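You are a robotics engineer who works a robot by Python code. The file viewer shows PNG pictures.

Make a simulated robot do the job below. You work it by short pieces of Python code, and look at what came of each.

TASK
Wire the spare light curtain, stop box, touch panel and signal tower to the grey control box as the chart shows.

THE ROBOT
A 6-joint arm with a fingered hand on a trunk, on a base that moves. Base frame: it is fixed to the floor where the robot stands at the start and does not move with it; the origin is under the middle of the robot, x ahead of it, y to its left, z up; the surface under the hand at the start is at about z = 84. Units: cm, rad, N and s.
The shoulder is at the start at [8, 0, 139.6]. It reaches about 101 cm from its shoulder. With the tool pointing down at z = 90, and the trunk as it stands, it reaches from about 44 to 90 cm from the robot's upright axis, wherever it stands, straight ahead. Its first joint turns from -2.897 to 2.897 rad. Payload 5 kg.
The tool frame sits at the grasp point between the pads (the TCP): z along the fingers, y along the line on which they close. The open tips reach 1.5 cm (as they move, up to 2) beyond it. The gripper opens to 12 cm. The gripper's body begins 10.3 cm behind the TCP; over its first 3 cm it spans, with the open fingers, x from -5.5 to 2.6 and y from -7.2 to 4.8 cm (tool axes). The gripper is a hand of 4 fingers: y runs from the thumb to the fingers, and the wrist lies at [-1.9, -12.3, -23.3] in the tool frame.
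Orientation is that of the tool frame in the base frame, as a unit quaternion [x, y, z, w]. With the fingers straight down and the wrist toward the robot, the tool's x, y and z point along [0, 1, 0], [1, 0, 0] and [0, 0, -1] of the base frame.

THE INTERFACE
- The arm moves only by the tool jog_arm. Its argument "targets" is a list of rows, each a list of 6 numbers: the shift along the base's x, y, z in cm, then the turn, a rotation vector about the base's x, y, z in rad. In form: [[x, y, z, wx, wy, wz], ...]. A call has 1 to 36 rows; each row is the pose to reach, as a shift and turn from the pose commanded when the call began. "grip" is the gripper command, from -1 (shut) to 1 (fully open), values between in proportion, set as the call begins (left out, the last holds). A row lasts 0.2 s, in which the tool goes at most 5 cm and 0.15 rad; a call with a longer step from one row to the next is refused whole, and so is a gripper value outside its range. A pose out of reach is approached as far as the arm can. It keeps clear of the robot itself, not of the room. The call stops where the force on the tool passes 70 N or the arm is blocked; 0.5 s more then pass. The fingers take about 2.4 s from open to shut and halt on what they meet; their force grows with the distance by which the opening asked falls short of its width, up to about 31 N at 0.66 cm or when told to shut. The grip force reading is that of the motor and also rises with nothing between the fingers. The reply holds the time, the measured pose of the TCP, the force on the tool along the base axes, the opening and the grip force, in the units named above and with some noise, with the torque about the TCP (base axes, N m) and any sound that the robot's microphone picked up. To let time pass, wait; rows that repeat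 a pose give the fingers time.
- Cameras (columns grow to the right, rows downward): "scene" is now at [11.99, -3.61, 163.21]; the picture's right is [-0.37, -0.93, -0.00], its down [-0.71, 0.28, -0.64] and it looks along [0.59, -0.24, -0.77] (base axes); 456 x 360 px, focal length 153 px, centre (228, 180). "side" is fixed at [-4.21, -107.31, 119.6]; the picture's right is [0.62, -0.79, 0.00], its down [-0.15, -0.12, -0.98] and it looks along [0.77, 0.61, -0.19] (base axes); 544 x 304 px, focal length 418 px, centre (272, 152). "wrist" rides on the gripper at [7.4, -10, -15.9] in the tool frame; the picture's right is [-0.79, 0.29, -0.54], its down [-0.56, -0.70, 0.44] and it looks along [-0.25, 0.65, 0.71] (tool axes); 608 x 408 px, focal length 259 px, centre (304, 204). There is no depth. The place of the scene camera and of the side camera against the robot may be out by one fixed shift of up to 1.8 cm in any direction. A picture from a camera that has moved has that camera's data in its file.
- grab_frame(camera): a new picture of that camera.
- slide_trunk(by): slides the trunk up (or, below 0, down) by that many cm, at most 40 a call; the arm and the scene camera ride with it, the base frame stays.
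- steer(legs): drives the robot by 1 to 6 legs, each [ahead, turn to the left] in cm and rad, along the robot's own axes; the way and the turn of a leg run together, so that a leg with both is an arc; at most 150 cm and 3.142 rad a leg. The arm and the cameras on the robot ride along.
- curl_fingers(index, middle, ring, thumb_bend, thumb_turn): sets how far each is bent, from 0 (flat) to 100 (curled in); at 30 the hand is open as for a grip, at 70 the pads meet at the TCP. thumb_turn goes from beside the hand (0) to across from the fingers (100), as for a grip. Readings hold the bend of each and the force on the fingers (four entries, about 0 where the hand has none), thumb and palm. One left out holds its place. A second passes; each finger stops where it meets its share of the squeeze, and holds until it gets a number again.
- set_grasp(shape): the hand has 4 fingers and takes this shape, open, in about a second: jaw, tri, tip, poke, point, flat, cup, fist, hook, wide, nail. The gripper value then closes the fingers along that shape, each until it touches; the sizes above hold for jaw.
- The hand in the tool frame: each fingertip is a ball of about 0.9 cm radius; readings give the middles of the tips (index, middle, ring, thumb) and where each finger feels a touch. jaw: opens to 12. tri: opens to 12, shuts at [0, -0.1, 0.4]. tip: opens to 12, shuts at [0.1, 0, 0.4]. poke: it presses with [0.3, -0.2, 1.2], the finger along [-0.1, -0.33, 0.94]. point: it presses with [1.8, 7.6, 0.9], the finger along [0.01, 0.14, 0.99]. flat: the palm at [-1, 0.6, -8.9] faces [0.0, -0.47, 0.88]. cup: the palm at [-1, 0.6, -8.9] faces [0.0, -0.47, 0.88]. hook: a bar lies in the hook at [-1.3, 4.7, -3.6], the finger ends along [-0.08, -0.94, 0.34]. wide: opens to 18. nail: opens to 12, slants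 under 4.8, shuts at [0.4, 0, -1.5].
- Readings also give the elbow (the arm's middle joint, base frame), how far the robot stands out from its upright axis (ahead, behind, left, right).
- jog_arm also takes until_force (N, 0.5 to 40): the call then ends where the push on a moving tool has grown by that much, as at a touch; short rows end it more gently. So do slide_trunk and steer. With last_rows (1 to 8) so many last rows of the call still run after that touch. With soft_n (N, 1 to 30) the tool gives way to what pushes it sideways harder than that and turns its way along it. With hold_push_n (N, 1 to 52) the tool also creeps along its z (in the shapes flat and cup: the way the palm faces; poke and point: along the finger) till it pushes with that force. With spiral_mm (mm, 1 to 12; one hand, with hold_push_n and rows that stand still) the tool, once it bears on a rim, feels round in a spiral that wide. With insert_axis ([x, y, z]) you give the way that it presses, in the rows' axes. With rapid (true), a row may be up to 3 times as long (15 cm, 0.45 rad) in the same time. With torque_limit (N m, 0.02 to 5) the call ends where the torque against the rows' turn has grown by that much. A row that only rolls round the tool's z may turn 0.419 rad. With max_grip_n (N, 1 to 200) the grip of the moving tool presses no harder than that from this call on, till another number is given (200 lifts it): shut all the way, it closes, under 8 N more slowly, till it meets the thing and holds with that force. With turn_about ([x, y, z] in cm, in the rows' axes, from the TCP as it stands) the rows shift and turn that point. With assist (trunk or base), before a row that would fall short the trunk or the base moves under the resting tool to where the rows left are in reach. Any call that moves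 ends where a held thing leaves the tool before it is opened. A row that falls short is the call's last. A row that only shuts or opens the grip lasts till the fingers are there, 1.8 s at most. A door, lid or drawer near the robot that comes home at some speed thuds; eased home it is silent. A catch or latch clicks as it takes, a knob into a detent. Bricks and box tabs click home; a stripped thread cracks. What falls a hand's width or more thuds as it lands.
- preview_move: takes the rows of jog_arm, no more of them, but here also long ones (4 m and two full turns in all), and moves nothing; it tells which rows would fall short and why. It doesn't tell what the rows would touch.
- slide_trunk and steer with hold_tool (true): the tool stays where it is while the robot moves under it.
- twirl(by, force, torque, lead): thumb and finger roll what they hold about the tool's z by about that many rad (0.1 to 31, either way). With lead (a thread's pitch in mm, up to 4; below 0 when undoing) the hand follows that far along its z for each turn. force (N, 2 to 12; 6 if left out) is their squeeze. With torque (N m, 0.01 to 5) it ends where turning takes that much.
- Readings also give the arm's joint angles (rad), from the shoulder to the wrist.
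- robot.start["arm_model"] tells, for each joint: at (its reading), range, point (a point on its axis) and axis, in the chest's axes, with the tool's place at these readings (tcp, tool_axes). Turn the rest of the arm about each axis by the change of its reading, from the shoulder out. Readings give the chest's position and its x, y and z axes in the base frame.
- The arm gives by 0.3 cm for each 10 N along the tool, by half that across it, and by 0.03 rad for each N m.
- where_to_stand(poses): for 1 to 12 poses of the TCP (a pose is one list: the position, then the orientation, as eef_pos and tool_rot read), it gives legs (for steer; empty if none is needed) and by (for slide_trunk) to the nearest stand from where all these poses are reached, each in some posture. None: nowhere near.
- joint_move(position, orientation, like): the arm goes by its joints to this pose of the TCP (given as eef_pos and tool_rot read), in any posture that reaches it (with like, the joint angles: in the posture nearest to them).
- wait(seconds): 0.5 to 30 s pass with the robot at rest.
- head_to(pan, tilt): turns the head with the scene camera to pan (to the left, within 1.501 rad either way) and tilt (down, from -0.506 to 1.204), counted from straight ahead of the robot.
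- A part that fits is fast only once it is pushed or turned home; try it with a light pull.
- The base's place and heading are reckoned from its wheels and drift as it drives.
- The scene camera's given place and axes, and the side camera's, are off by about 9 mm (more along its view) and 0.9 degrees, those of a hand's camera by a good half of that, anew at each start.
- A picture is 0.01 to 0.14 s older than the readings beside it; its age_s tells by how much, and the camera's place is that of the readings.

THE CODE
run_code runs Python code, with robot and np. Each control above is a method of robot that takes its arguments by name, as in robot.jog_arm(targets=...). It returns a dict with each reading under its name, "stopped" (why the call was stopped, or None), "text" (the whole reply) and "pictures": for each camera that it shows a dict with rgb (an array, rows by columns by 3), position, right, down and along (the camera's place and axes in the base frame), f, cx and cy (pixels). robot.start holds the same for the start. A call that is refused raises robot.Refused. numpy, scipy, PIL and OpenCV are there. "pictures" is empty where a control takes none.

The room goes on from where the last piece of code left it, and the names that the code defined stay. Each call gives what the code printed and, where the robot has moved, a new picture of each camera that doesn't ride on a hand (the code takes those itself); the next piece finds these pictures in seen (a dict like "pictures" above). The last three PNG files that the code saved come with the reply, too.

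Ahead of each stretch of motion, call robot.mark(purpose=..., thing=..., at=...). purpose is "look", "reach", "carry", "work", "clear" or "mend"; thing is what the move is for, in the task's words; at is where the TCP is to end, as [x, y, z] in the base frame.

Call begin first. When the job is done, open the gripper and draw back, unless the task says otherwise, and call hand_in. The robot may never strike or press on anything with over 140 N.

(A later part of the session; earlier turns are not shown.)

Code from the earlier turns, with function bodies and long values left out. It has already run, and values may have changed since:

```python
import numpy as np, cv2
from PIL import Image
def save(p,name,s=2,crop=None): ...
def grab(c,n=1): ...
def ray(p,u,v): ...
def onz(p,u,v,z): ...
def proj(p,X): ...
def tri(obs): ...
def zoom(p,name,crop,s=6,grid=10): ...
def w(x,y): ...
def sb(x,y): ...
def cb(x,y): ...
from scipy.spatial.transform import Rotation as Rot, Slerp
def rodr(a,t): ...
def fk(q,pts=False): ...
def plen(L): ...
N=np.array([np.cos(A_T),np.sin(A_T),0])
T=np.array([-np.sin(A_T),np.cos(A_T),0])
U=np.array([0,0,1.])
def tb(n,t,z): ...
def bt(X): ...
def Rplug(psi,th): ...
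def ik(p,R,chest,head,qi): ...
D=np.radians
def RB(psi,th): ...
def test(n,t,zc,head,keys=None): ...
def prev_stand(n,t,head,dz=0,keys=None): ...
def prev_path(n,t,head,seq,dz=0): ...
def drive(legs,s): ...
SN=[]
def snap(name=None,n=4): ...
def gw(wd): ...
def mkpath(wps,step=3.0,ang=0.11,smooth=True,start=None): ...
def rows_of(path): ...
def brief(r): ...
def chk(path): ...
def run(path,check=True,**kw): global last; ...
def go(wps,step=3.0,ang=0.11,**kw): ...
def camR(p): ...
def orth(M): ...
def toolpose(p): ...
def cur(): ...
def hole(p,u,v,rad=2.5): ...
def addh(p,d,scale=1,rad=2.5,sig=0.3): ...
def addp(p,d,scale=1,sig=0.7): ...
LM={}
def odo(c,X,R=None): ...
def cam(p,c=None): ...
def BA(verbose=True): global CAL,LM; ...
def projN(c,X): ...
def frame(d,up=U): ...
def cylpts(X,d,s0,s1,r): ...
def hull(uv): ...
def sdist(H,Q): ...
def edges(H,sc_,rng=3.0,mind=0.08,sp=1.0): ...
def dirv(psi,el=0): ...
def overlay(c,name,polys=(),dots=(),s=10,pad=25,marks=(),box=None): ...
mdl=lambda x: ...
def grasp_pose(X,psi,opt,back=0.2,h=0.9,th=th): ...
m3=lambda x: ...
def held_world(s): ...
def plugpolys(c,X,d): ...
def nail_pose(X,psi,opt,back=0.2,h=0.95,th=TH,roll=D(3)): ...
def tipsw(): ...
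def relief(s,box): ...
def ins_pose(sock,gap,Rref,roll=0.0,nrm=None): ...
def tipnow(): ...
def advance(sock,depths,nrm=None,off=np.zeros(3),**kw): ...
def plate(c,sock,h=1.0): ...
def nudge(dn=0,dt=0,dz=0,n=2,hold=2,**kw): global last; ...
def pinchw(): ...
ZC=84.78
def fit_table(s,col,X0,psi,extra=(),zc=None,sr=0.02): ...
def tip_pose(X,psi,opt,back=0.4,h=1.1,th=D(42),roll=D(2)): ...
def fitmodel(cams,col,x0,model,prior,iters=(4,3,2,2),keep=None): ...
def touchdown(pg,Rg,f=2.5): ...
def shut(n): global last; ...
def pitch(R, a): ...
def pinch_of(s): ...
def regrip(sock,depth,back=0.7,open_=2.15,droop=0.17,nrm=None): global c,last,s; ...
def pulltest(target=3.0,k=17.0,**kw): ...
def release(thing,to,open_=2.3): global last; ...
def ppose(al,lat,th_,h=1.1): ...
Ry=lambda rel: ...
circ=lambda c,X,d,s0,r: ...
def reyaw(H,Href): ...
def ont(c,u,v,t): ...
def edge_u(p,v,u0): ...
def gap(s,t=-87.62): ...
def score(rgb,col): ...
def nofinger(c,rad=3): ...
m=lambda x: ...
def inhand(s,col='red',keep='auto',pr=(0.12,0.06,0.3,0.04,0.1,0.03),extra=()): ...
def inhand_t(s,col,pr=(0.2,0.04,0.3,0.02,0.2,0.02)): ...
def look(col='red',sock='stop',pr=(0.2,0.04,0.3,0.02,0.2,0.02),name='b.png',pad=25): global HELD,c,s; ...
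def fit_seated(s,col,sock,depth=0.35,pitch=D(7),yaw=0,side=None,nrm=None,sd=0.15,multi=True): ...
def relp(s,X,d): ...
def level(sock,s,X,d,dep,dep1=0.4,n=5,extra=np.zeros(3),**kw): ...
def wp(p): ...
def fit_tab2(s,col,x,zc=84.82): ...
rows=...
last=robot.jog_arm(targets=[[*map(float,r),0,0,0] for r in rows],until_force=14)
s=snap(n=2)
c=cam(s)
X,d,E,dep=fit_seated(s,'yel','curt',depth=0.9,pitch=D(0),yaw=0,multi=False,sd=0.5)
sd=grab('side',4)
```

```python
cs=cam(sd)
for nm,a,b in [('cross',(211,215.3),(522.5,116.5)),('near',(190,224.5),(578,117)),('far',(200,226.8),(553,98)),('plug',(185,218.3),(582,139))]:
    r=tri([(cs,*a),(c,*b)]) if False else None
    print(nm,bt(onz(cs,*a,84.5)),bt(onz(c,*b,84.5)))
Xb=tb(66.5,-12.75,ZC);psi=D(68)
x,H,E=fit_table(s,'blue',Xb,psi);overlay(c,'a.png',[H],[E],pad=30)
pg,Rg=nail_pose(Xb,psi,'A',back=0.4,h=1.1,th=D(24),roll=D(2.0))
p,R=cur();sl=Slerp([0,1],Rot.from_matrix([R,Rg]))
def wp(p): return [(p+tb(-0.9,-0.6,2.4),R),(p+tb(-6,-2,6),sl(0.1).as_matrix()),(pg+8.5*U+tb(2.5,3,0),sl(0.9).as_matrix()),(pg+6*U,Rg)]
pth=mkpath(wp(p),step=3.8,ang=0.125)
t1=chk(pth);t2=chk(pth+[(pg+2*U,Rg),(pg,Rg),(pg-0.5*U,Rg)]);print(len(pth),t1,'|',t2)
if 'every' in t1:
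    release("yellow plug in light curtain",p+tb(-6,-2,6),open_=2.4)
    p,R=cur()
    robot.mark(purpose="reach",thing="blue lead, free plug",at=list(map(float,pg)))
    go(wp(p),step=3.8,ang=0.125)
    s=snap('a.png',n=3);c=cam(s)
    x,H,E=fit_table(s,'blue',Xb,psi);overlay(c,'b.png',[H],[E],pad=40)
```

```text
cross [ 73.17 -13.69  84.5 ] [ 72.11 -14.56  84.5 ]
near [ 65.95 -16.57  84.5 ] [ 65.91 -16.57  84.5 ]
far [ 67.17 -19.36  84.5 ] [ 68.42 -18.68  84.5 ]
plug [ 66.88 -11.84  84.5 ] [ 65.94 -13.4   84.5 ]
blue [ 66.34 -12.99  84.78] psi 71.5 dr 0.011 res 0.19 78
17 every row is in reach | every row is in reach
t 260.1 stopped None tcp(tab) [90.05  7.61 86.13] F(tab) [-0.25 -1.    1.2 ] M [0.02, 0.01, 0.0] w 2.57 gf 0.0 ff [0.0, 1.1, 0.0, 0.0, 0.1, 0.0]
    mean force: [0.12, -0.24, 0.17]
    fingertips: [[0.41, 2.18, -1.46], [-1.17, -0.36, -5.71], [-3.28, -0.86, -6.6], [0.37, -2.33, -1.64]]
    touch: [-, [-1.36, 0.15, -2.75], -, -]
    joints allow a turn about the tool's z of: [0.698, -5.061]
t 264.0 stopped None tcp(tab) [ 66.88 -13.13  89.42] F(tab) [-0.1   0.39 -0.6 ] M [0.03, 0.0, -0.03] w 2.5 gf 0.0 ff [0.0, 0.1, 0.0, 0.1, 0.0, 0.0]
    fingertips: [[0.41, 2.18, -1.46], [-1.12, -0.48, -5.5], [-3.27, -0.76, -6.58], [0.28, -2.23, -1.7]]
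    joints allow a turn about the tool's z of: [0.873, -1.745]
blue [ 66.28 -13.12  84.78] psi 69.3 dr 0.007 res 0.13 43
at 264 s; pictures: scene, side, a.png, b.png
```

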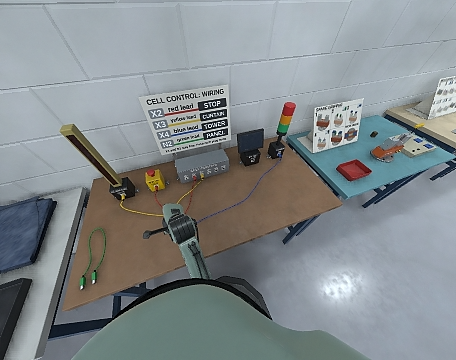

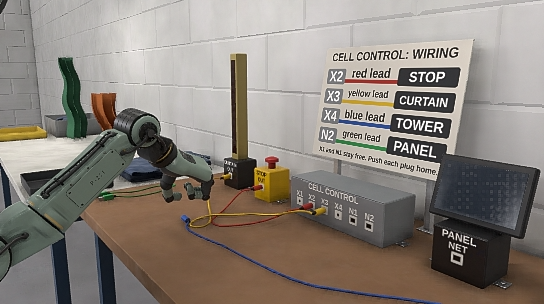

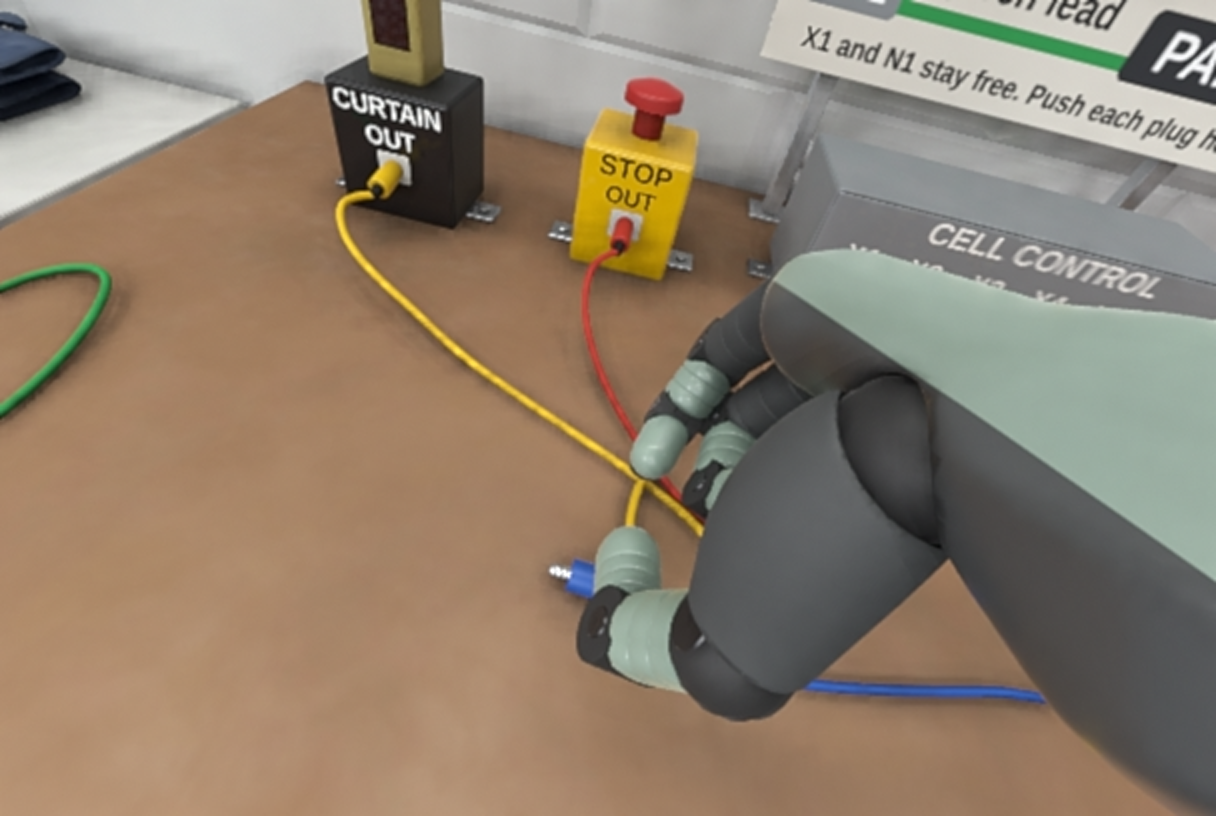

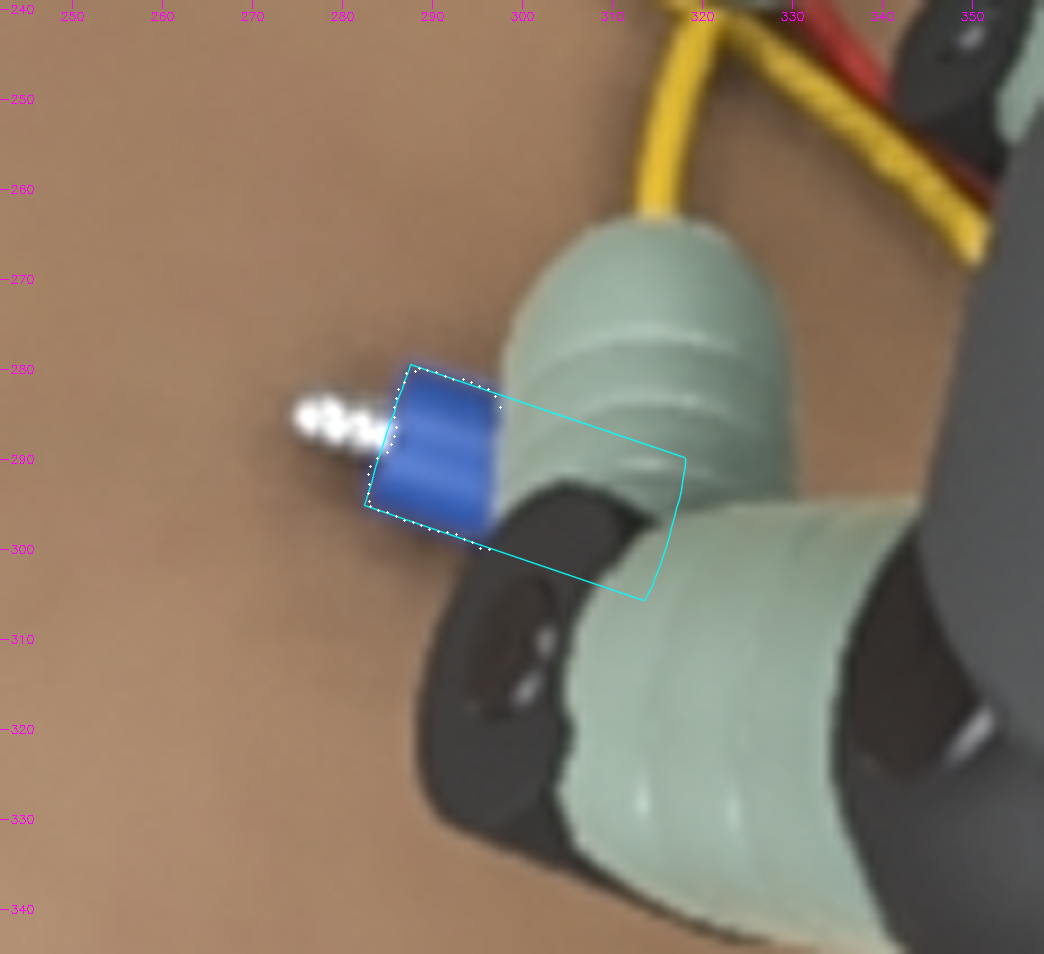

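```python
sp=SN[-2];cp=cam(sp)
def trace(c,col,thr,box):
    sc_=score(c['rgb'],col);x0,y0,x1,y1=box
    vv,uu=np.where(sc_[y0:y1,x0:x1]>thr);return uu+x0+.5,vv+y0+.5
import matplotlib
matplotlib.use('Agg')
```

```text
Traceback (most recent call last):
  File "code118", line 5, in <module>
    import matplotlib
ModuleNotFoundError: No module named 'matplotlib'
at 264 s; pictures: none, as the robot has not moved
```

```python
def planview(c,z,n0,n1,t0,t1,k=40):
    nn=np.linspace(n1,n0,int((n1-n0)*k));tt=np.linspace(t1,t0,int((t1-t0)*k))
    TT,NN=np.meshgrid(tt,nn);P=NN[...,None]*N+TT[...,None]*T+z*U
    uv=projN(c,P.reshape(-1,3)).reshape(*NN.shape,2).astype(np.float32)
    return cv2.remap(c['rgb'],uv[...,0]-.5,uv[...,1]-.5,cv2.INTER_CUBIC)
sp=SN[-2];cp=cam(sp)
Xb=x[:3].copy();psi=D(69.5)
pg,Rg=nail_pose(Xb,psi,'A',back=0.3,h=1.1,th=D(24),roll=D(2.0))
ims=[]
for cc_ in (c,cp):
    im=planview(cc_,84.5,62,77,-22,-7).copy()
    for q in ([0.41,2.18,-1.46],[0.28,-2.23,-1.7],[0.4,4.3,-2.3]):
        w=bt(pg+Rg@np.array(q));cv2.circle(im,(int((-7-w[1])*40),int((77-w[0])*40)),36,(255,0,255),1)
    ims.append(im)
Image.fromarray(np.hstack(ims)).save('a.png')
```

```text
at 264 s; pictures: a.png
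```

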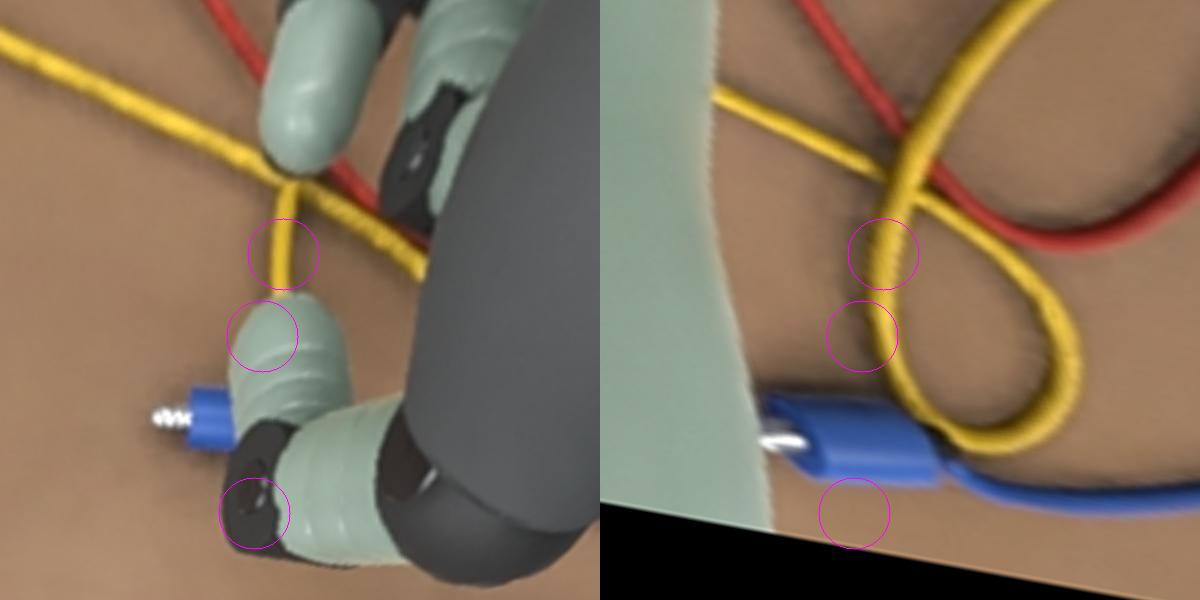

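```python
pg,Rg=nail_pose(Xb,D(76.5),'A',back=0.2,h=1.1,th=D(24),roll=D(2.0))
robot.mark(purpose="reach",thing="blue lead, free plug",at=list(map(float,pg)))
touchdown(pg,Rg,f=3)
s=snap(n=2);x,d,(ya,up,e)=fit_tab2(s,'blue',x)
if e@up<0.55 and abs(e@ya)<0.6:
    shut(6)
    s=snap(n=2);x,d,(ya,up,e)=fit_tab2(s,'blue',x)
    HELD={'c':s['R'].T@(x[:3]-s['tcp']),'d':s['R'].T@d};H0=dict(HELD);print(HELD)
zoom(s,'a.png',(240,170,400,310),7)
```

```text
t 267.6 stopped stopped in row 8: the force on the tool changed by as much as was asked; the commanded pose now lies on the row's line, as far along as the tool got tcp(tab) [ 66.3  -12.85  83.54] F(tab) [-0.57  0.57  1.9 ] M [0.01, 0.03, 0.03] w 2.47 gf 0.0 ff [0.0, 0.0, 0.0, 0.0, 1.5, 0.0]
    fingertips: [[0.41, 2.18, -1.46], [-1.12, -0.48, -5.5], [-3.27, -0.76, -6.58], [0.28, -2.23, -1.7]]
    touch: [-, -, -, [-0.33, -2.35, -0.68]]
    joints allow a turn about the tool's z of: [1.047, -1.745]
    stopped in row 8: the force on the tool changed by as much as was asked; the commanded pose now lies on the row's line, as far along as the tool got
err [-0.11  0.18 -0.04] [array([ 68.51, -12.98,  85.18]), array([ 64.11, -13.32,  85.21])]
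[ 66.39 -13.08  84.83] psi 74.2 dr 0.032 res 0.48
pinch rel plug: axial -0.07 thumbward 0.07 up 0.36
t 269.1 stopped None tcp(tab) [ 66.3  -12.83  83.51] F(tab) [ 0.2  -0.36  1.  ] M [-0.04, 0.01, -0.01] w 0.79 gf 2.8 ff [3.9, 0.0, 0.1, 0.1, 3.8, 0.1]
    mean force: [0.11, 0.06, 1.25]
    fingertips: [[0.55, 1.17, -1.42], [-1.14, -0.45, -6.21], [-3.36, -0.84, -7.12], [0.4, -1.72, -1.69]]
    touch: [[0.46, 0.29, -1.28], -, -, [0.19, -0.95, -1.41]]
    joints allow a turn about the tool's z of: [1.047, -1.745]
[array([ 67.5 , -12.85,  85.15]), array([ 64.61, -13.18,  85.24])]
[ 66.13 -13.09  84.83] psi 81.2 dr 0.015 res 0.37
pinch rel plug: axial 0.09 thumbward 0.05 up 0.37
{'c': array([ 0.25, -0.22, -1.25]), 'd': array([ 0.91, -0.08,  0.4 ])}
at 269 s; pictures: scene, side, b.png, a.png
```

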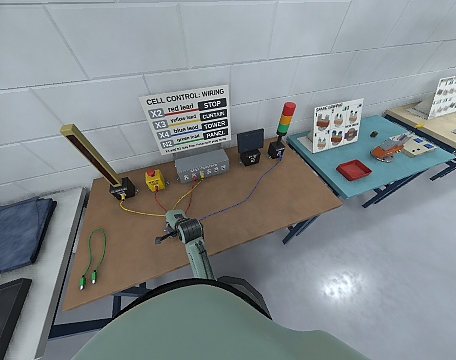

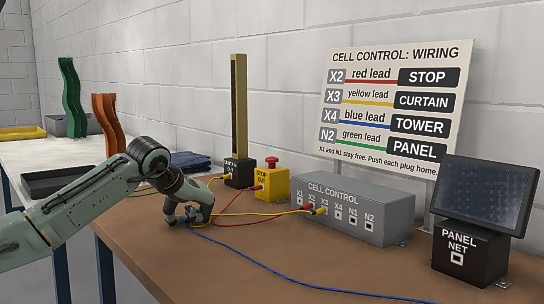

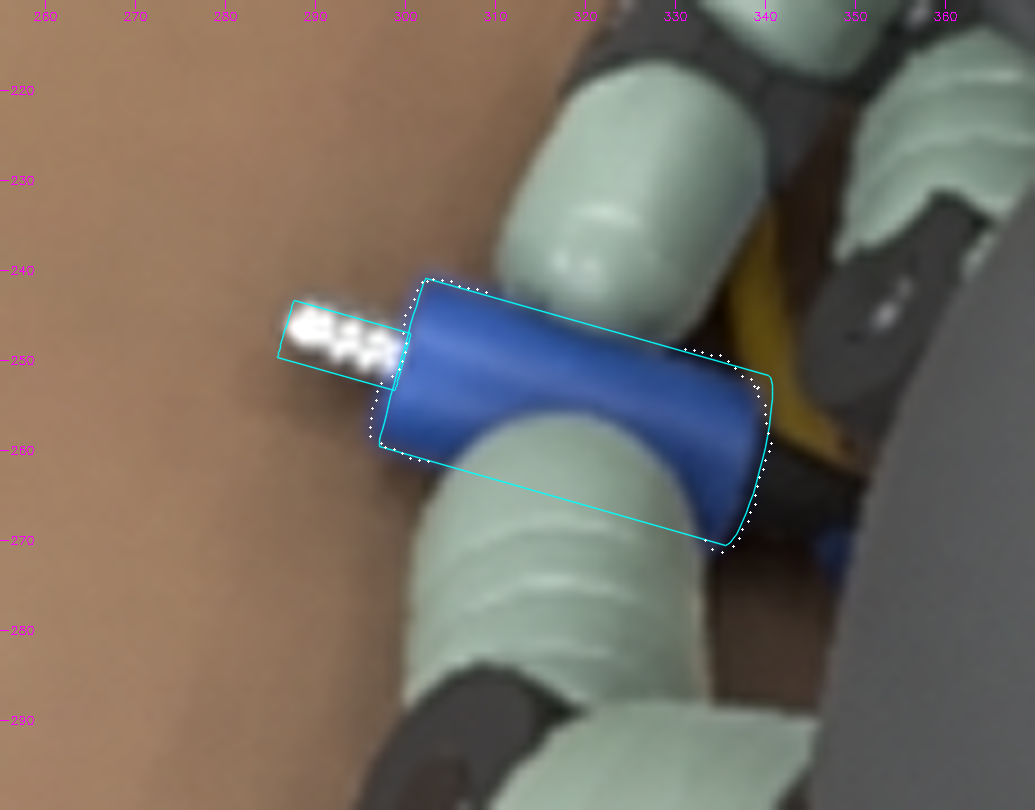

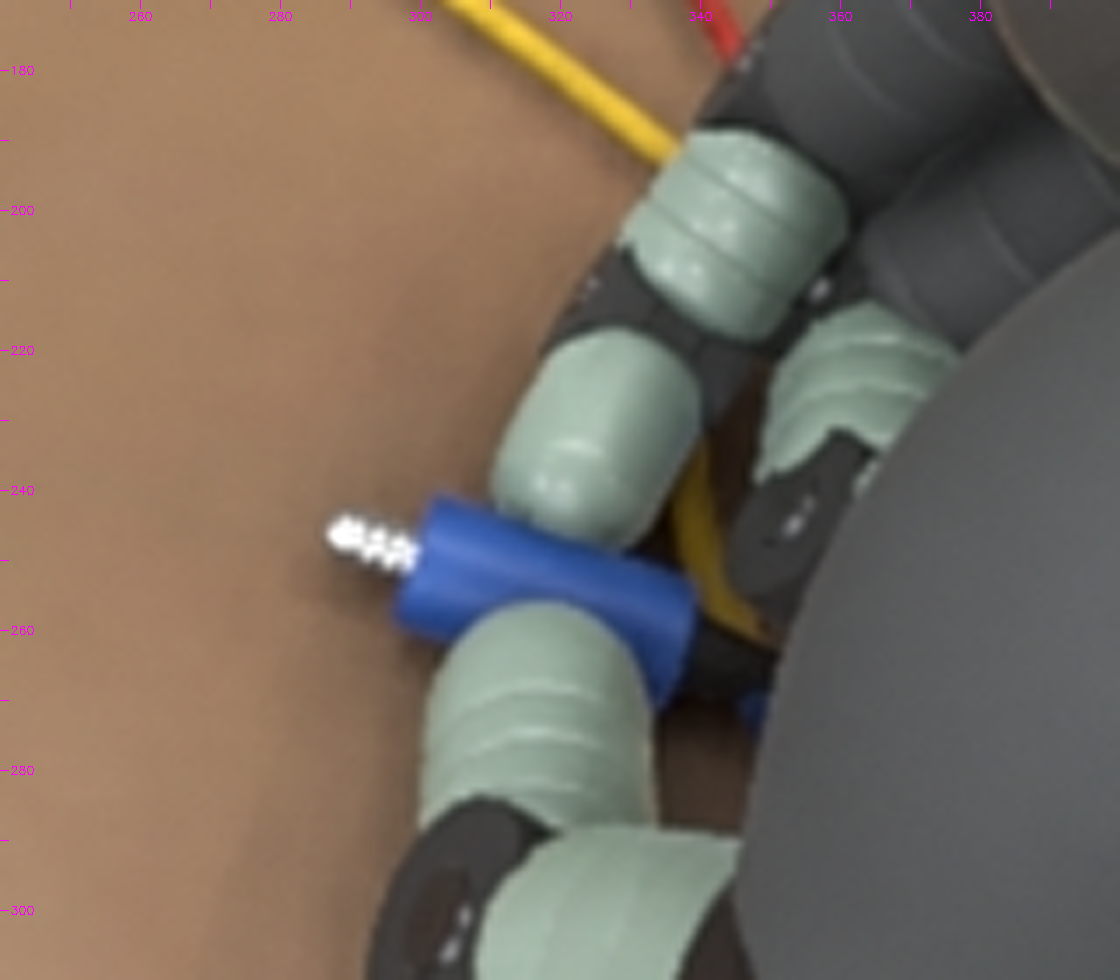

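```python
def score(rgb,col):
    r_,g_,b_=[rgb[...,i].astype(float) for i in range(3)];sm=r_+g_+b_+30
    return {'red':(r_-g_)/sm,'yel':(g_-b_)/300,'blue':(b_-g_)/200,'grn':(g_-r_)/250}[col]
x,d,(ya,up,e)=fit_tab2(s,'blue',x)
HELD={'c':s['R'].T@(x[:3]-s['tcp']),'d':s['R'].T@d};H0=dict(HELD);print(HELD)
p,R=cur()
pi,Ri=ins_pose(LM['X4'],2.5,R,roll=D(29))
sl=Slerp([0,1],Rot.from_matrix([R,Ri]))
wps=[(p+2.2*U+tb(-0.4,0,0),R),(p+6*U+tb(-0.5,-4,0),sl(0.08).as_matrix()),(tb(71,-34,91),sl(0.6).as_matrix()),(pi+tb(-5,-1,1.5),sl(0.98).as_matrix()),(pi,Ri)]
pth=mkpath(wps,step=3.2,ang=0.125)
t1=chk(pth);t2=chk(pth+[(pi+2*N,Ri),(pi+4*N-1.7*U,Ri)]);print(len(pth),t1,'|',t2)
if 'every' in t1 and 'every' in t2:
    robot.mark(purpose="carry",thing="blue lead, free plug to X4",at=list(map(float,pi)))
    run(pth)
    look('blue','X4');save(s,'a.png',2);print(last['joint angles'])
```

```text
[ 66.08 -13.05  84.83] psi 78.7 dr 0.006 res 0.17
pinch rel plug: axial 0.04 thumbward 0.01 up 0.37
{'c': array([ 0.29, -0.26, -1.24]), 'd': array([ 0.92, -0.04,  0.4 ])}
20 every row is in reach | every row is in reach
t 273.6 stopped None tcp(tab) [ 87.03 -39.61  86.69] F(tab) [-0.27  0.24 -0.8 ] M [0.01, 0.0, 0.01] w 0.73 gf 5.8 ff [4.7, 0.1, 0.0, 0.0, 4.2, 0.0]
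    fingertips: [[0.6, 1.16, -1.48], [-1.12, -0.37, -6.9], [-3.33, -0.47, -7.72], [0.32, -1.66, -1.69]]
    touch: [[0.42, 0.39, -1.39], -, -, [0.19, -0.86, -1.41]]
    joints allow a turn about the tool's z of: [0.524, -4.014]
inhand d(ax,left,up) [-0.01  0.   -0.05] yaw,pitch [ 0.24 -0.39] dr 0.004 res 0.23 71
tip-sock [-2.61  0.24 -0.01] dir [ 1.    0.01 -0.01] centre-pinch [-0.02  0.21 -0.39]
[0.265, 0.429, 0.0, 1.674, -0.14, -1.756, 1.545]
at 274 s; pictures: scene, side, b.png, a.png
```

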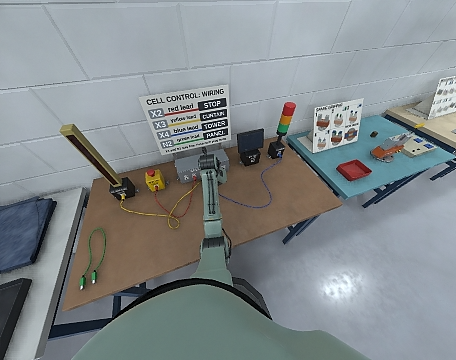

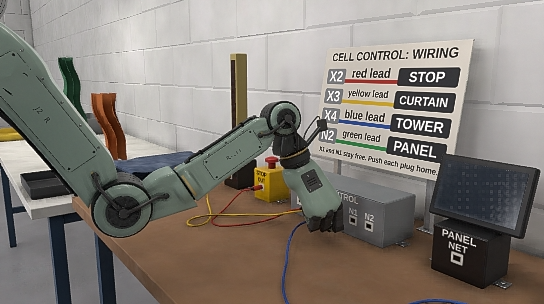

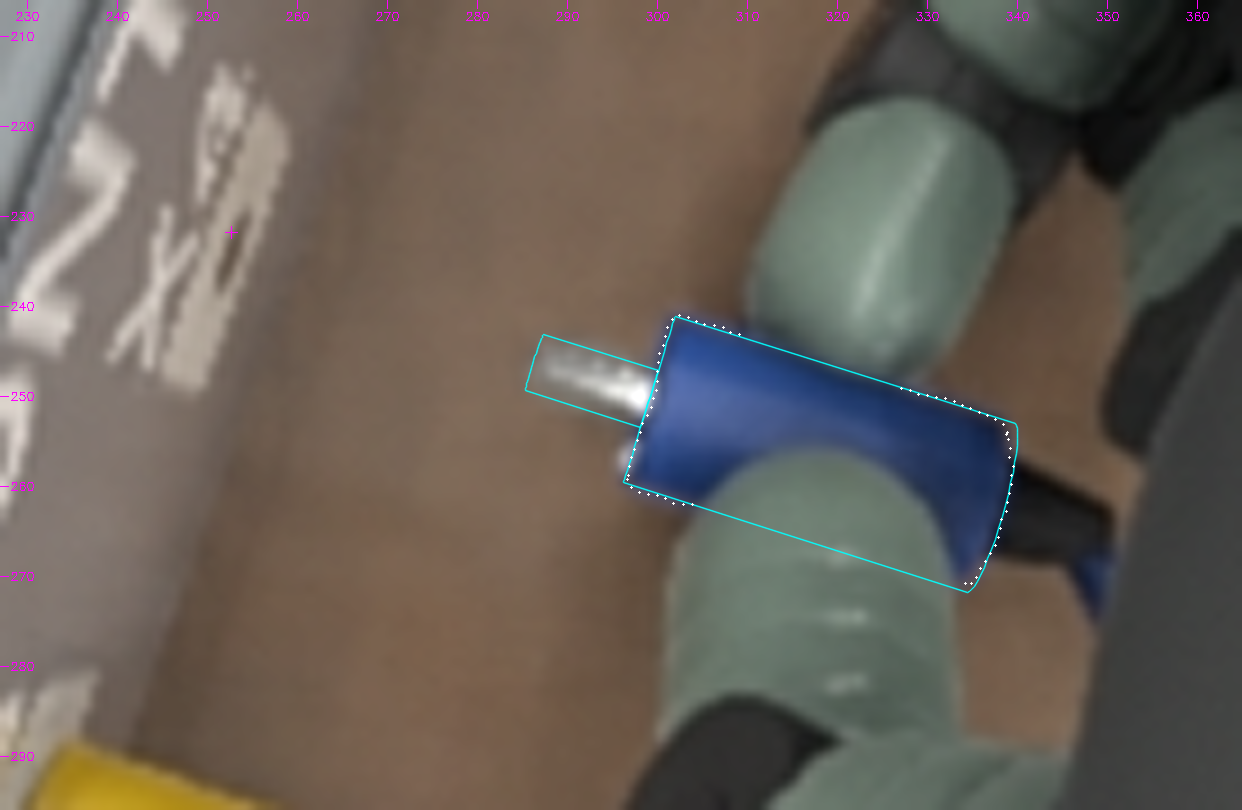

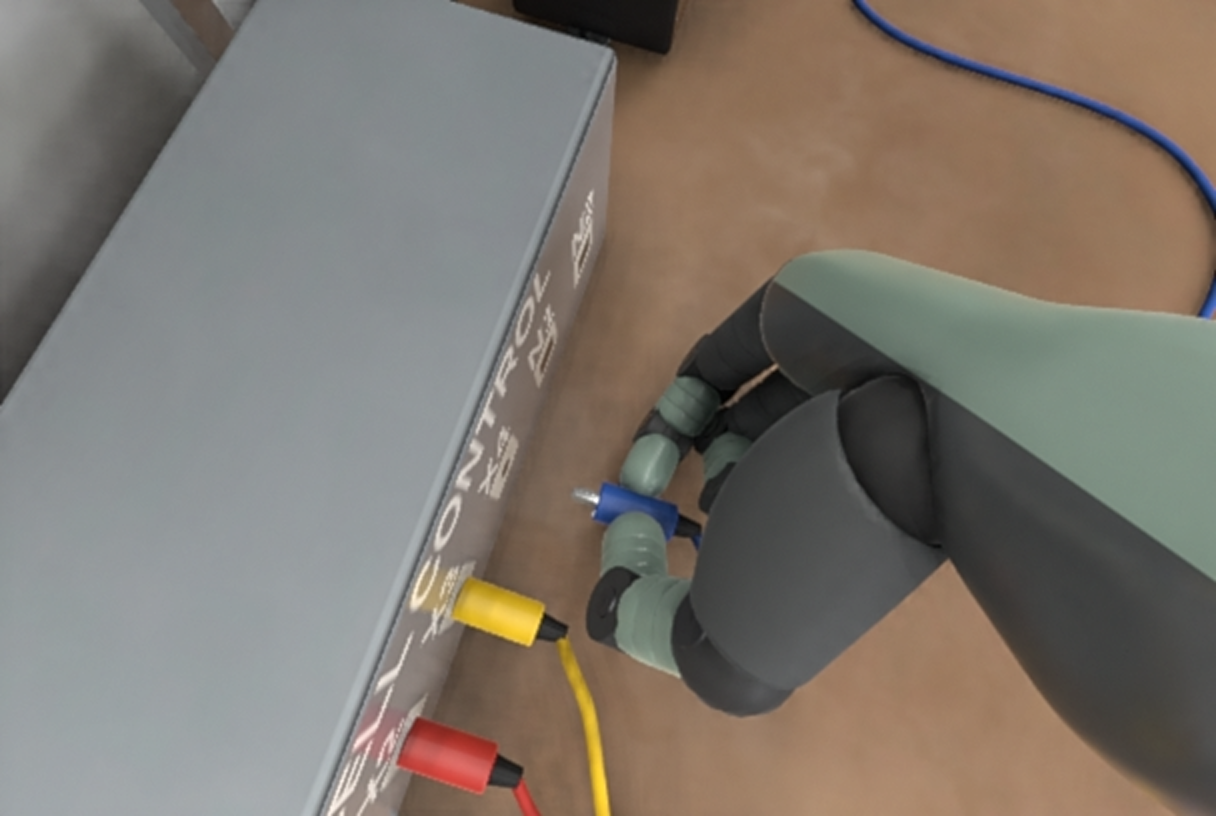

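```python
off=tb(0,0.05,-0.03)
robot.mark(purpose="work",thing="blue plug into X4",at=list(map(float,cur()[0]+3*N)))
advance(LM['X4'],[-1.8,-1.1,-0.6,-0.3],off=off)
look('blue','X4',name=None)
advance(LM['X4'],[-0.15,0,0.15,0.3,0.45,0.6,0.75],off=off,until_force=3.5)
look('blue','X4')
```

```text
t 274.9 stopped None tcp(tab) [ 89.35 -39.89  86.82] F(tab) [ 0.37 -0.21 -1.2 ] M [0.0, 0.02, -0.01] w 0.73 gf 6.0 ff [4.7, 0.0, 0.0, 0.0, 4.3, 0.0]
    fingertips: [[0.6, 1.16, -1.48], [-1.12, -0.37, -6.9], [-3.33, -0.47, -7.72], [0.32, -1.66, -1.69]]
    touch: [[0.41, 0.39, -1.33], -, -, [0.22, -0.99, -1.34]]
    joints allow a turn about the tool's z of: [0.698, -3.665]
tip-sock [-0.25 -0.09 -0.09]
inhand d(ax,left,up) [ 0.01 -0.   -0.  ] yaw,pitch [0.09 0.  ] dr 0.005 res 0.20 68
tip-sock [-0.24 -0.09 -0.09] dir [ 1.    0.01 -0.  ] centre-pinch [-0.01  0.21 -0.39]
t 276.8 stopped None tcp(tab) [ 90.35 -39.74  86.82] F(tab) [-2.25 -0.5   0.4 ] M [-0.03, -0.07, 0.0] w 0.61 gf 5.8 ff [4.9, 0.0, 0.1, 0.0, 5.0, 0.0]
    fingertips: [[0.5, 1.04, -1.49], [-1.07, -0.17, -6.81], [-3.25, -0.51, -7.65], [0.32, -1.66, -1.69]]
    touch: [[0.12, 0.35, -0.74], -, -, [0.22, -1.0, -0.97]]
    joints allow a turn about the tool's z of: [0.873, -3.491]
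tip-sock [ 0.7  -0.07  0.08]
inhand d(ax,left,up) [-0.45  0.01 -0.32] yaw,pitch [-0.11  8.1 ] dr -0.001 res 0.20 65
tip-sock [ 0.23 -0.07  0.1 ] dir [ 0.99 -0.06  0.12] centre-pinch [-0.42  0.3  -0.68]
at 277 s; pictures: scene, side, b.png
```

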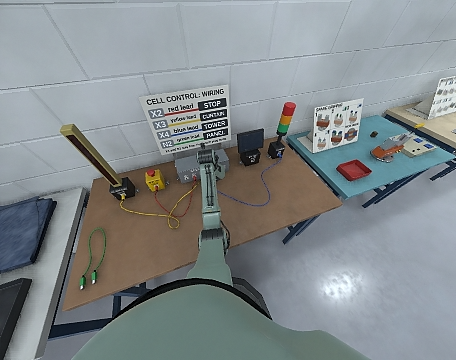

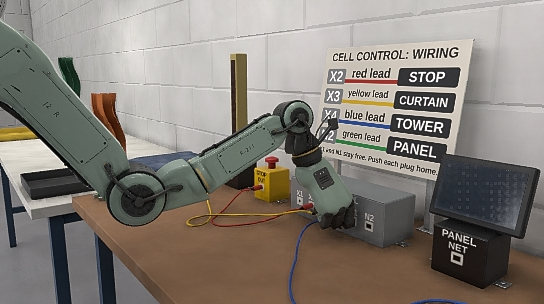

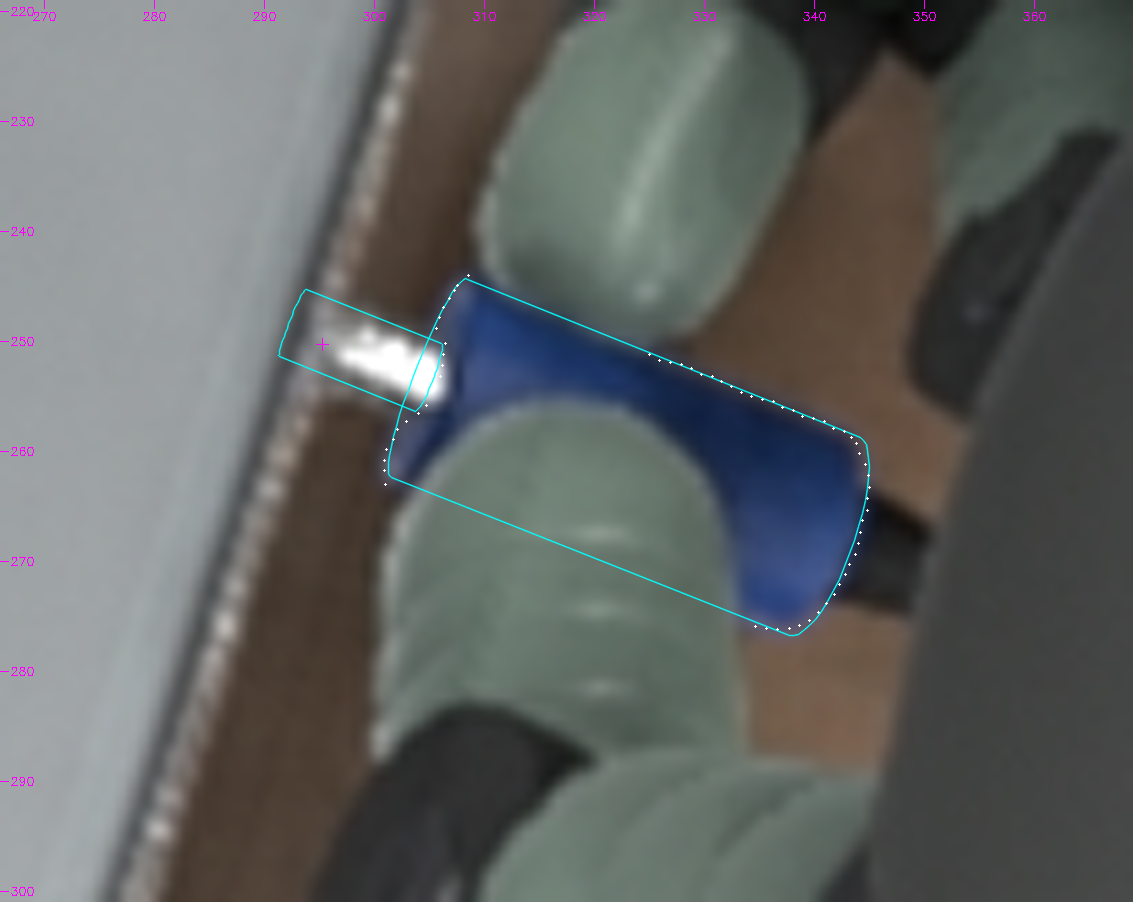

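```python
def regrip2(sock,rel,droll=0,open_=2.15):
    global last,s,c
    p,R=cur();pc=pinch_of(s);R2=rodr(N,droll)@R
    p2=LM[sock]+rel-R2@R.T@(pc-p);sl=Slerp([0,1],Rot.from_matrix([R,R2]));print('shift',bt(p2-p))
    run([(p,R)]*3+[(p+(p2-p)*f,sl(f).as_matrix()) for f in (0.35,0.7,1)],check=False,grip=gw(open_))
    s=snap(n=1);c=cam(s)
regrip2('X4',tb(-2.3,0.0,-1.05),droll=D(3))
X,d,E,dep=fit_seated(s,'blue','X4',depth=0.12,pitch=D(14))
overlay(c,'b.png',plugpolys(c,X,d),[E],marks=[proj(c,LM['X4'])],pad=30,s=11)
ya,up,e=relp(s,X,d)
```

```text
shift [-0.62  0.31 -1.52]
t 279.2 stopped None tcp(tab) [ 89.84 -39.46  85.26] F(tab) [ 0.38 -0.62  0.4 ] M [0.01, -0.03, -0.02] w 2.22 gf 0.1 ff [0.0, 0.0, 0.0, 0.0, 0.1, 0.0]
    fingertips: [[0.44, 1.96, -1.42], [-1.08, -0.4, -5.67], [-3.37, -0.89, -6.65], [0.22, -2.08, -1.68]]
    joints allow a turn about the tool's z of: [1.745, -3.316]
seated depth 0.20 yaw,pitch [-0.59 24.01] off [-0.01  0.01] dr 0.021 res 0.16 102 91
pinch rel plug: axial -0.44 thumbward -0.25 up -0.18
at 279 s; pictures: scene, side, b.png
```

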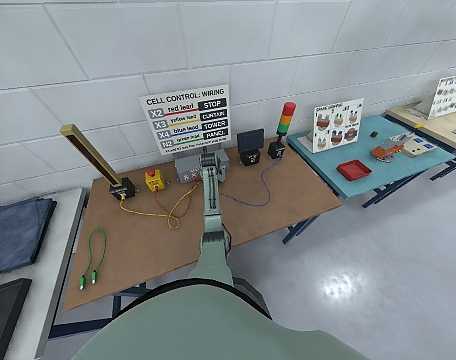

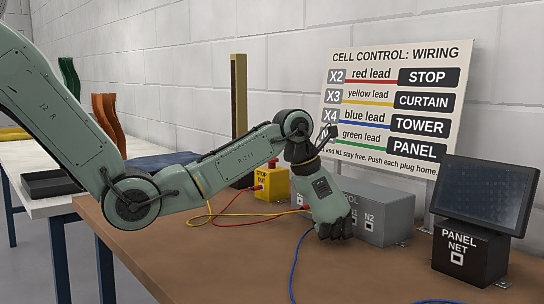

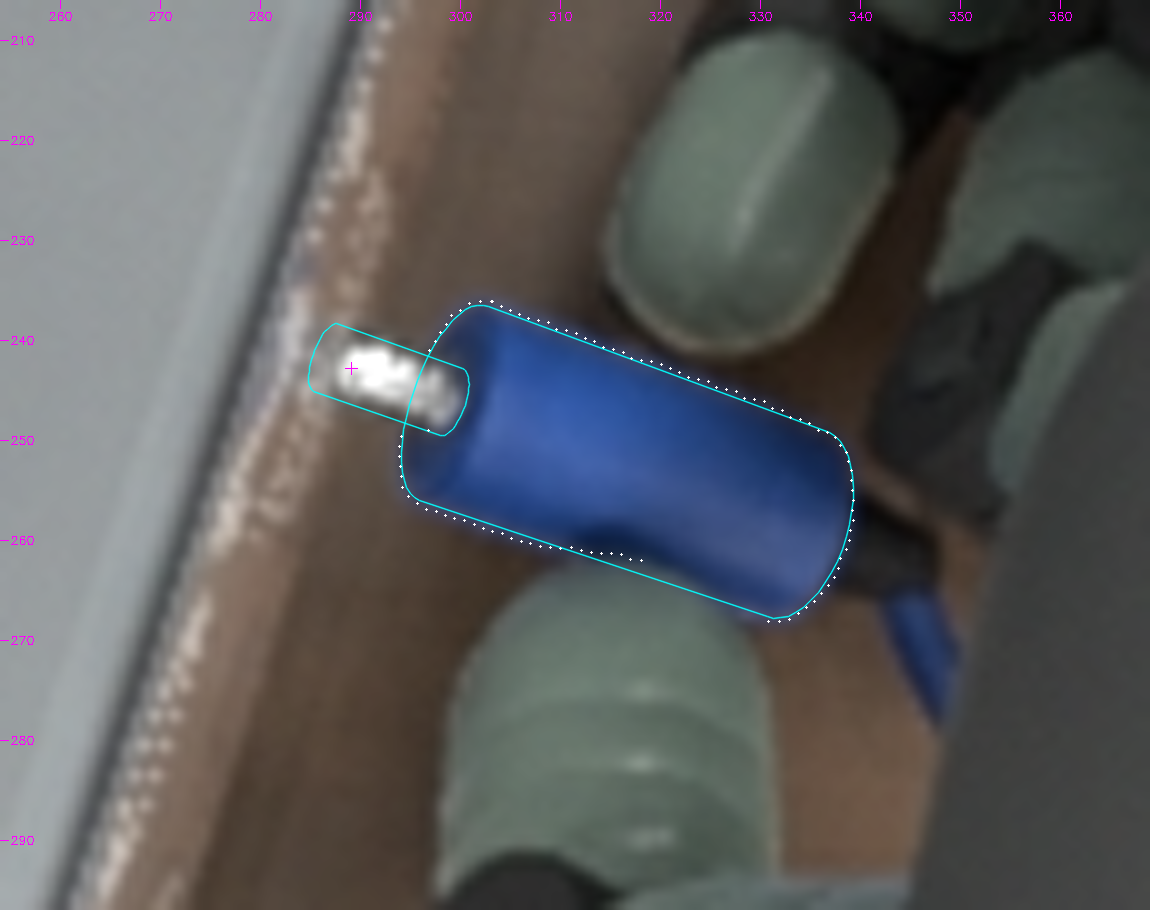

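```python
dv=0.23*up+0.12*ya
last=robot.jog_arm(targets=[[*map(float,dv),0,0,0]]+[[*map(float,dv),0,0,0]]*6,grip=-1,max_grip_n=9);brief(last)
s=snap(n=2);c=cam(s)
X,d,E,dep=fit_seated(s,'blue','X4',depth=0.15,pitch=np.tan(D(24)),yaw=D(0),multi=False)
ya,up,e=relp(s,X,d)
overlay(c,'a.png',plugpolys(c,X,d),[E],marks=[proj(c,LM['X4'])],pad=30,s=9)
if abs(e@up)<0.35 and last['grasp_force']>2:
    level('X4',s,X,d,dep,dep1=0.38,extra=tb(0,0.04,-0.04))
    s=snap(n=2);c=cam(s)
    X,d,E,dep=fit_seated(s,'blue','X4',depth=0.25,pitch=D(0),yaw=0,multi=False)
    relp(s,X,d)
    overlay(c,'b.png',plugpolys(c,X,d),[E],marks=[proj(c,LM['X4'])],pad=30,s=11)
```

```text
t 281.1 stopped None tcp(tab) [ 89.6  -39.49  85.49] F(tab) [-1.12  0.32  0.4 ] M [-0.03, -0.03, 0.0] w 0.89 gf 9.4 ff [7.2, 0.0, 0.1, 0.0, 7.6, 0.1]
    mean force: [-0.48, 0.21, -0.03]
    fingertips: [[0.45, 1.1, -1.57], [-1.09, -0.4, -6.79], [-3.29, -0.68, -7.62], [0.32, -1.74, -1.73]]
    touch: [[0.43, 0.54, -1.64], -, -, [0.49, -1.01, -1.6]]
    joints allow a turn about the tool's z of: [0.873, -3.316]
seated depth 0.14 yaw,pitch [ 2.65 24.6 ] off [-0.02  0.  ] dr 0.011 res 0.15 65 65
pinch rel plug: axial -0.30 thumbward 0.08 up 0.03
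pinch rel plug: axial -0.30 thumbward 0.08 up 0.03
total [0.04 0.09 0.97]
t 282.6 stopped None tcp(tab) [ 89.54 -39.39  86.42] F(tab) [-3.14 -1.78 -0.8 ] M [0.02, -0.02, -0.06] w 0.65 gf 8.9 ff [8.4, 0.0, 0.1, 0.0, 6.0, 0.0]
    fingertips: [[0.58, 1.11, -1.48], [-1.01, -0.3, -6.9], [-3.25, -0.44, -7.73], [0.36, -1.47, -1.67]]
    touch: [[0.61, 0.46, -1.49], -, -, [0.43, -0.95, -1.61]]
    joints allow a turn about the tool's z of: [0.698, -3.316]
seated depth 0.16 yaw,pitch [0.07 0.62] off [0.06 0.  ] dr 0.011 res 0.17 72 64
pinch rel plug: axial -0.20 thumbward -0.05 up -0.03
at 283 s; pictures: scene, side, a.png, b.png
```

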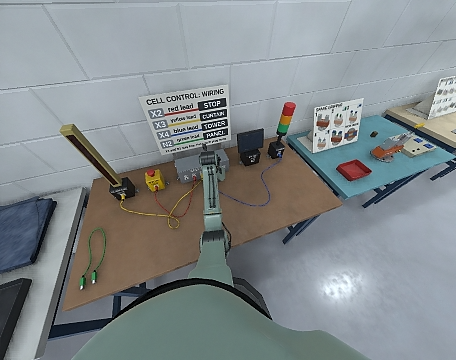

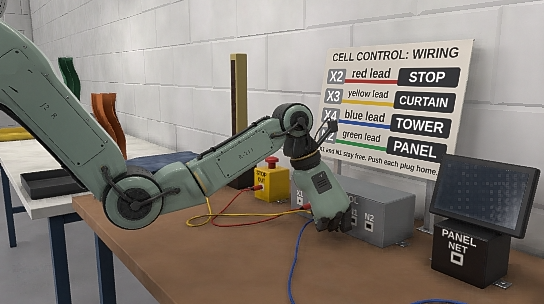

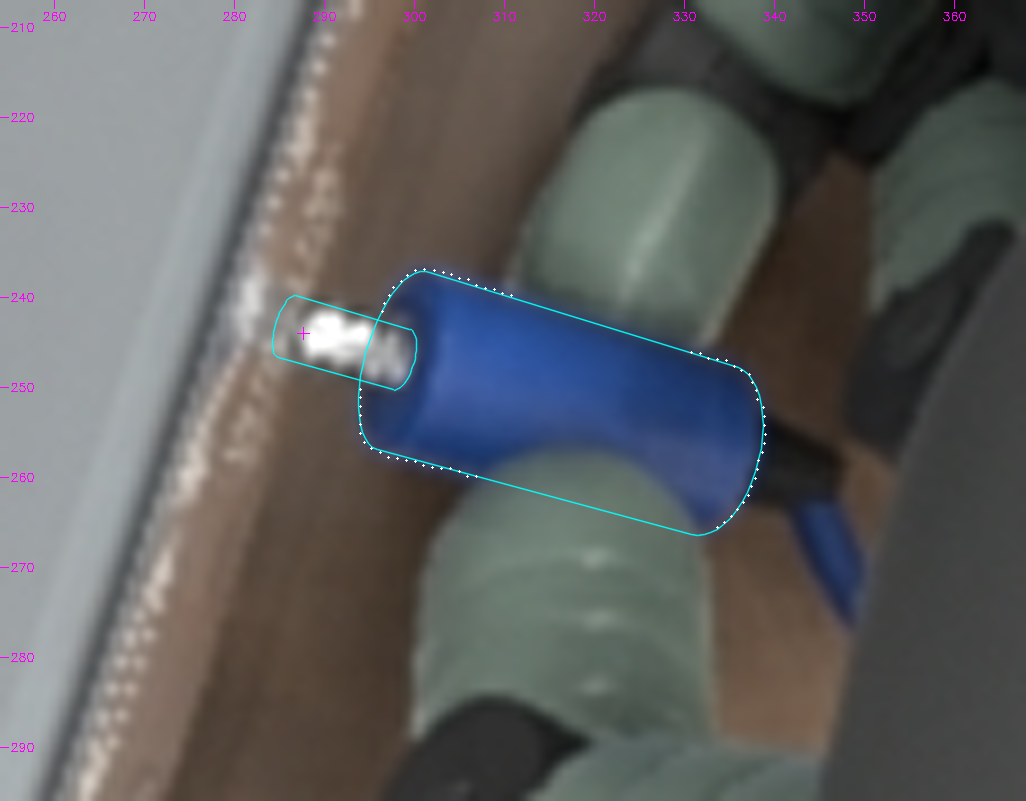

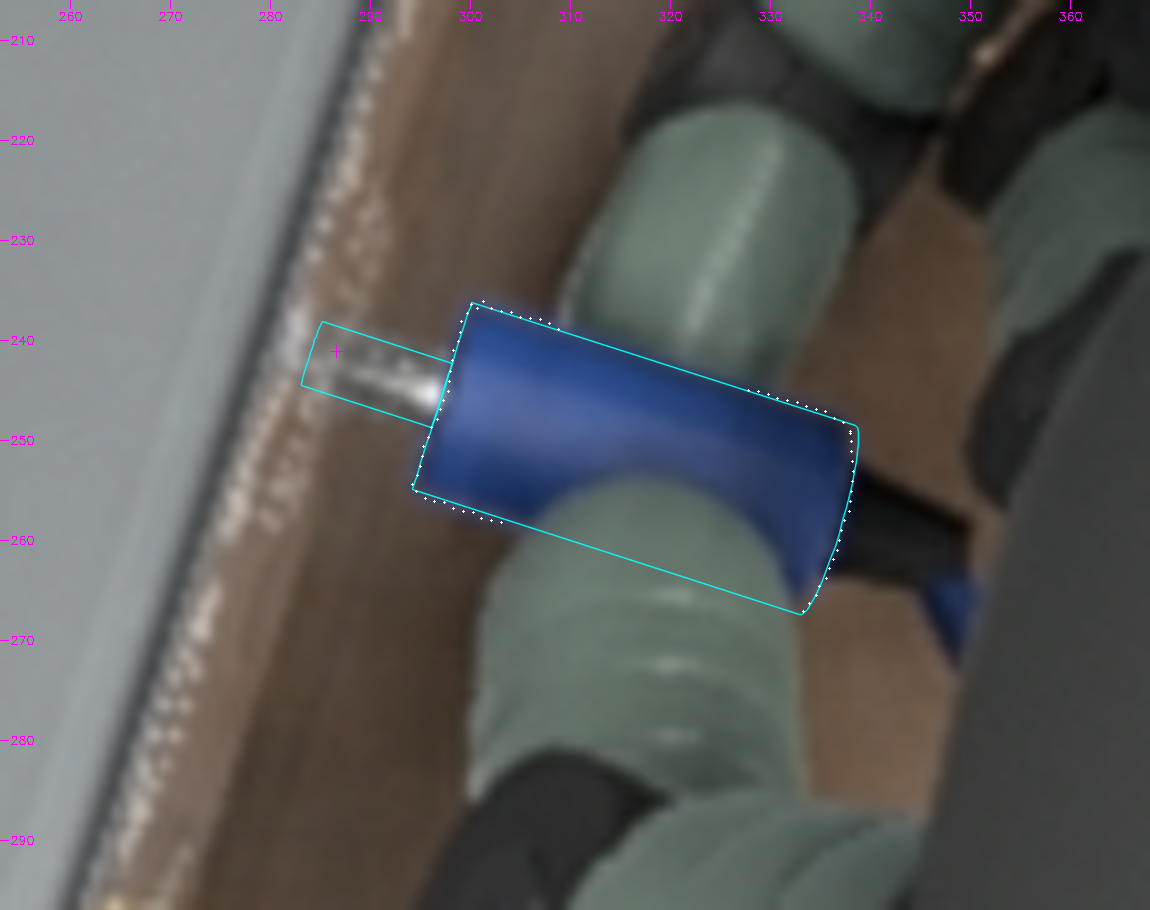

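```python
shut(25)
robot.mark(purpose="work",thing="blue plug into X4",at=list(map(float,cur()[0]+0.8*N)))
nudge(dn=1.3,dt=-0.05,dz=0.0,n=7,hold=2,until_force=15)
s=snap(n=2);c=cam(s)
X,d,E,dep=fit_seated(s,'blue','X4',depth=0.7,pitch=D(0),yaw=0,multi=False,sd=0.5)
relp(s,X,d)
overlay(c,'b.png',plugpolys(c,X,d),[E],marks=[proj(c,LM['X4'])],pad=30,s=11)
```

```text
t 283.2 stopped None tcp(tab) [ 89.78 -39.33  86.45] F(tab) [ 0.27 -1.38 -0.6 ] M [0.0, 0.01, -0.03] w 0.65 gf 25.4 ff [22.6, 0.0, 0.1, 0.0, 21.1, 0.0]
    mean force: [-2.66, -0.91, -1.86]
    fingertips: [[0.46, 1.01, -1.58], [-1.01, -0.3, -6.9], [-3.25, -0.44, -7.73], [0.2, -1.27, -1.84]]
    touch: [[0.51, 0.59, -1.63], -, -, [0.22, -0.83, -1.78]]
    joints allow a turn about the tool's z of: [0.698, -3.316]
[array([ 89.44, -41.03,  87.56]), array([ 89.18, -39.11,  88.82])]
t 285.2 stopped stopped in row 8: the force on the tool changed by as much as was asked; the commanded pose now lies on the row's line, as far along as the tool got tcp(tab) [ 90.07 -39.55  86.38] F(tab) [-4.95 -1.23  0.2 ] M [-0.03, -0.05, -0.11] w 0.51 gf 24.9 ff [22.3, 0.1, 0.0, 0.1, 23.1, 0.0]
    fingertips: [[0.67, 0.85, -1.48], [-1.02, -0.34, -7.06], [-3.31, -0.46, -7.82], [0.06, -1.28, -1.79]]
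    touch: [[0.65, 0.5, -1.6], -, -, [0.22, -0.8, -1.8]]
    joints allow a turn about the tool's z of: [0.873, -3.316]
    stopped in row 8: the force on the tool changed by as much as was asked; the commanded pose now lies on the row's line, as far along as the tool got
seated depth 0.48 yaw,pitch [ 6.24 -0.41] off [0.01 0.  ] dr 0.003 res 0.33 68 39
pinch rel plug: axial -0.06 thumbward -0.03 up -0.20
at 285 s; pictures: scene, side, b.png
```

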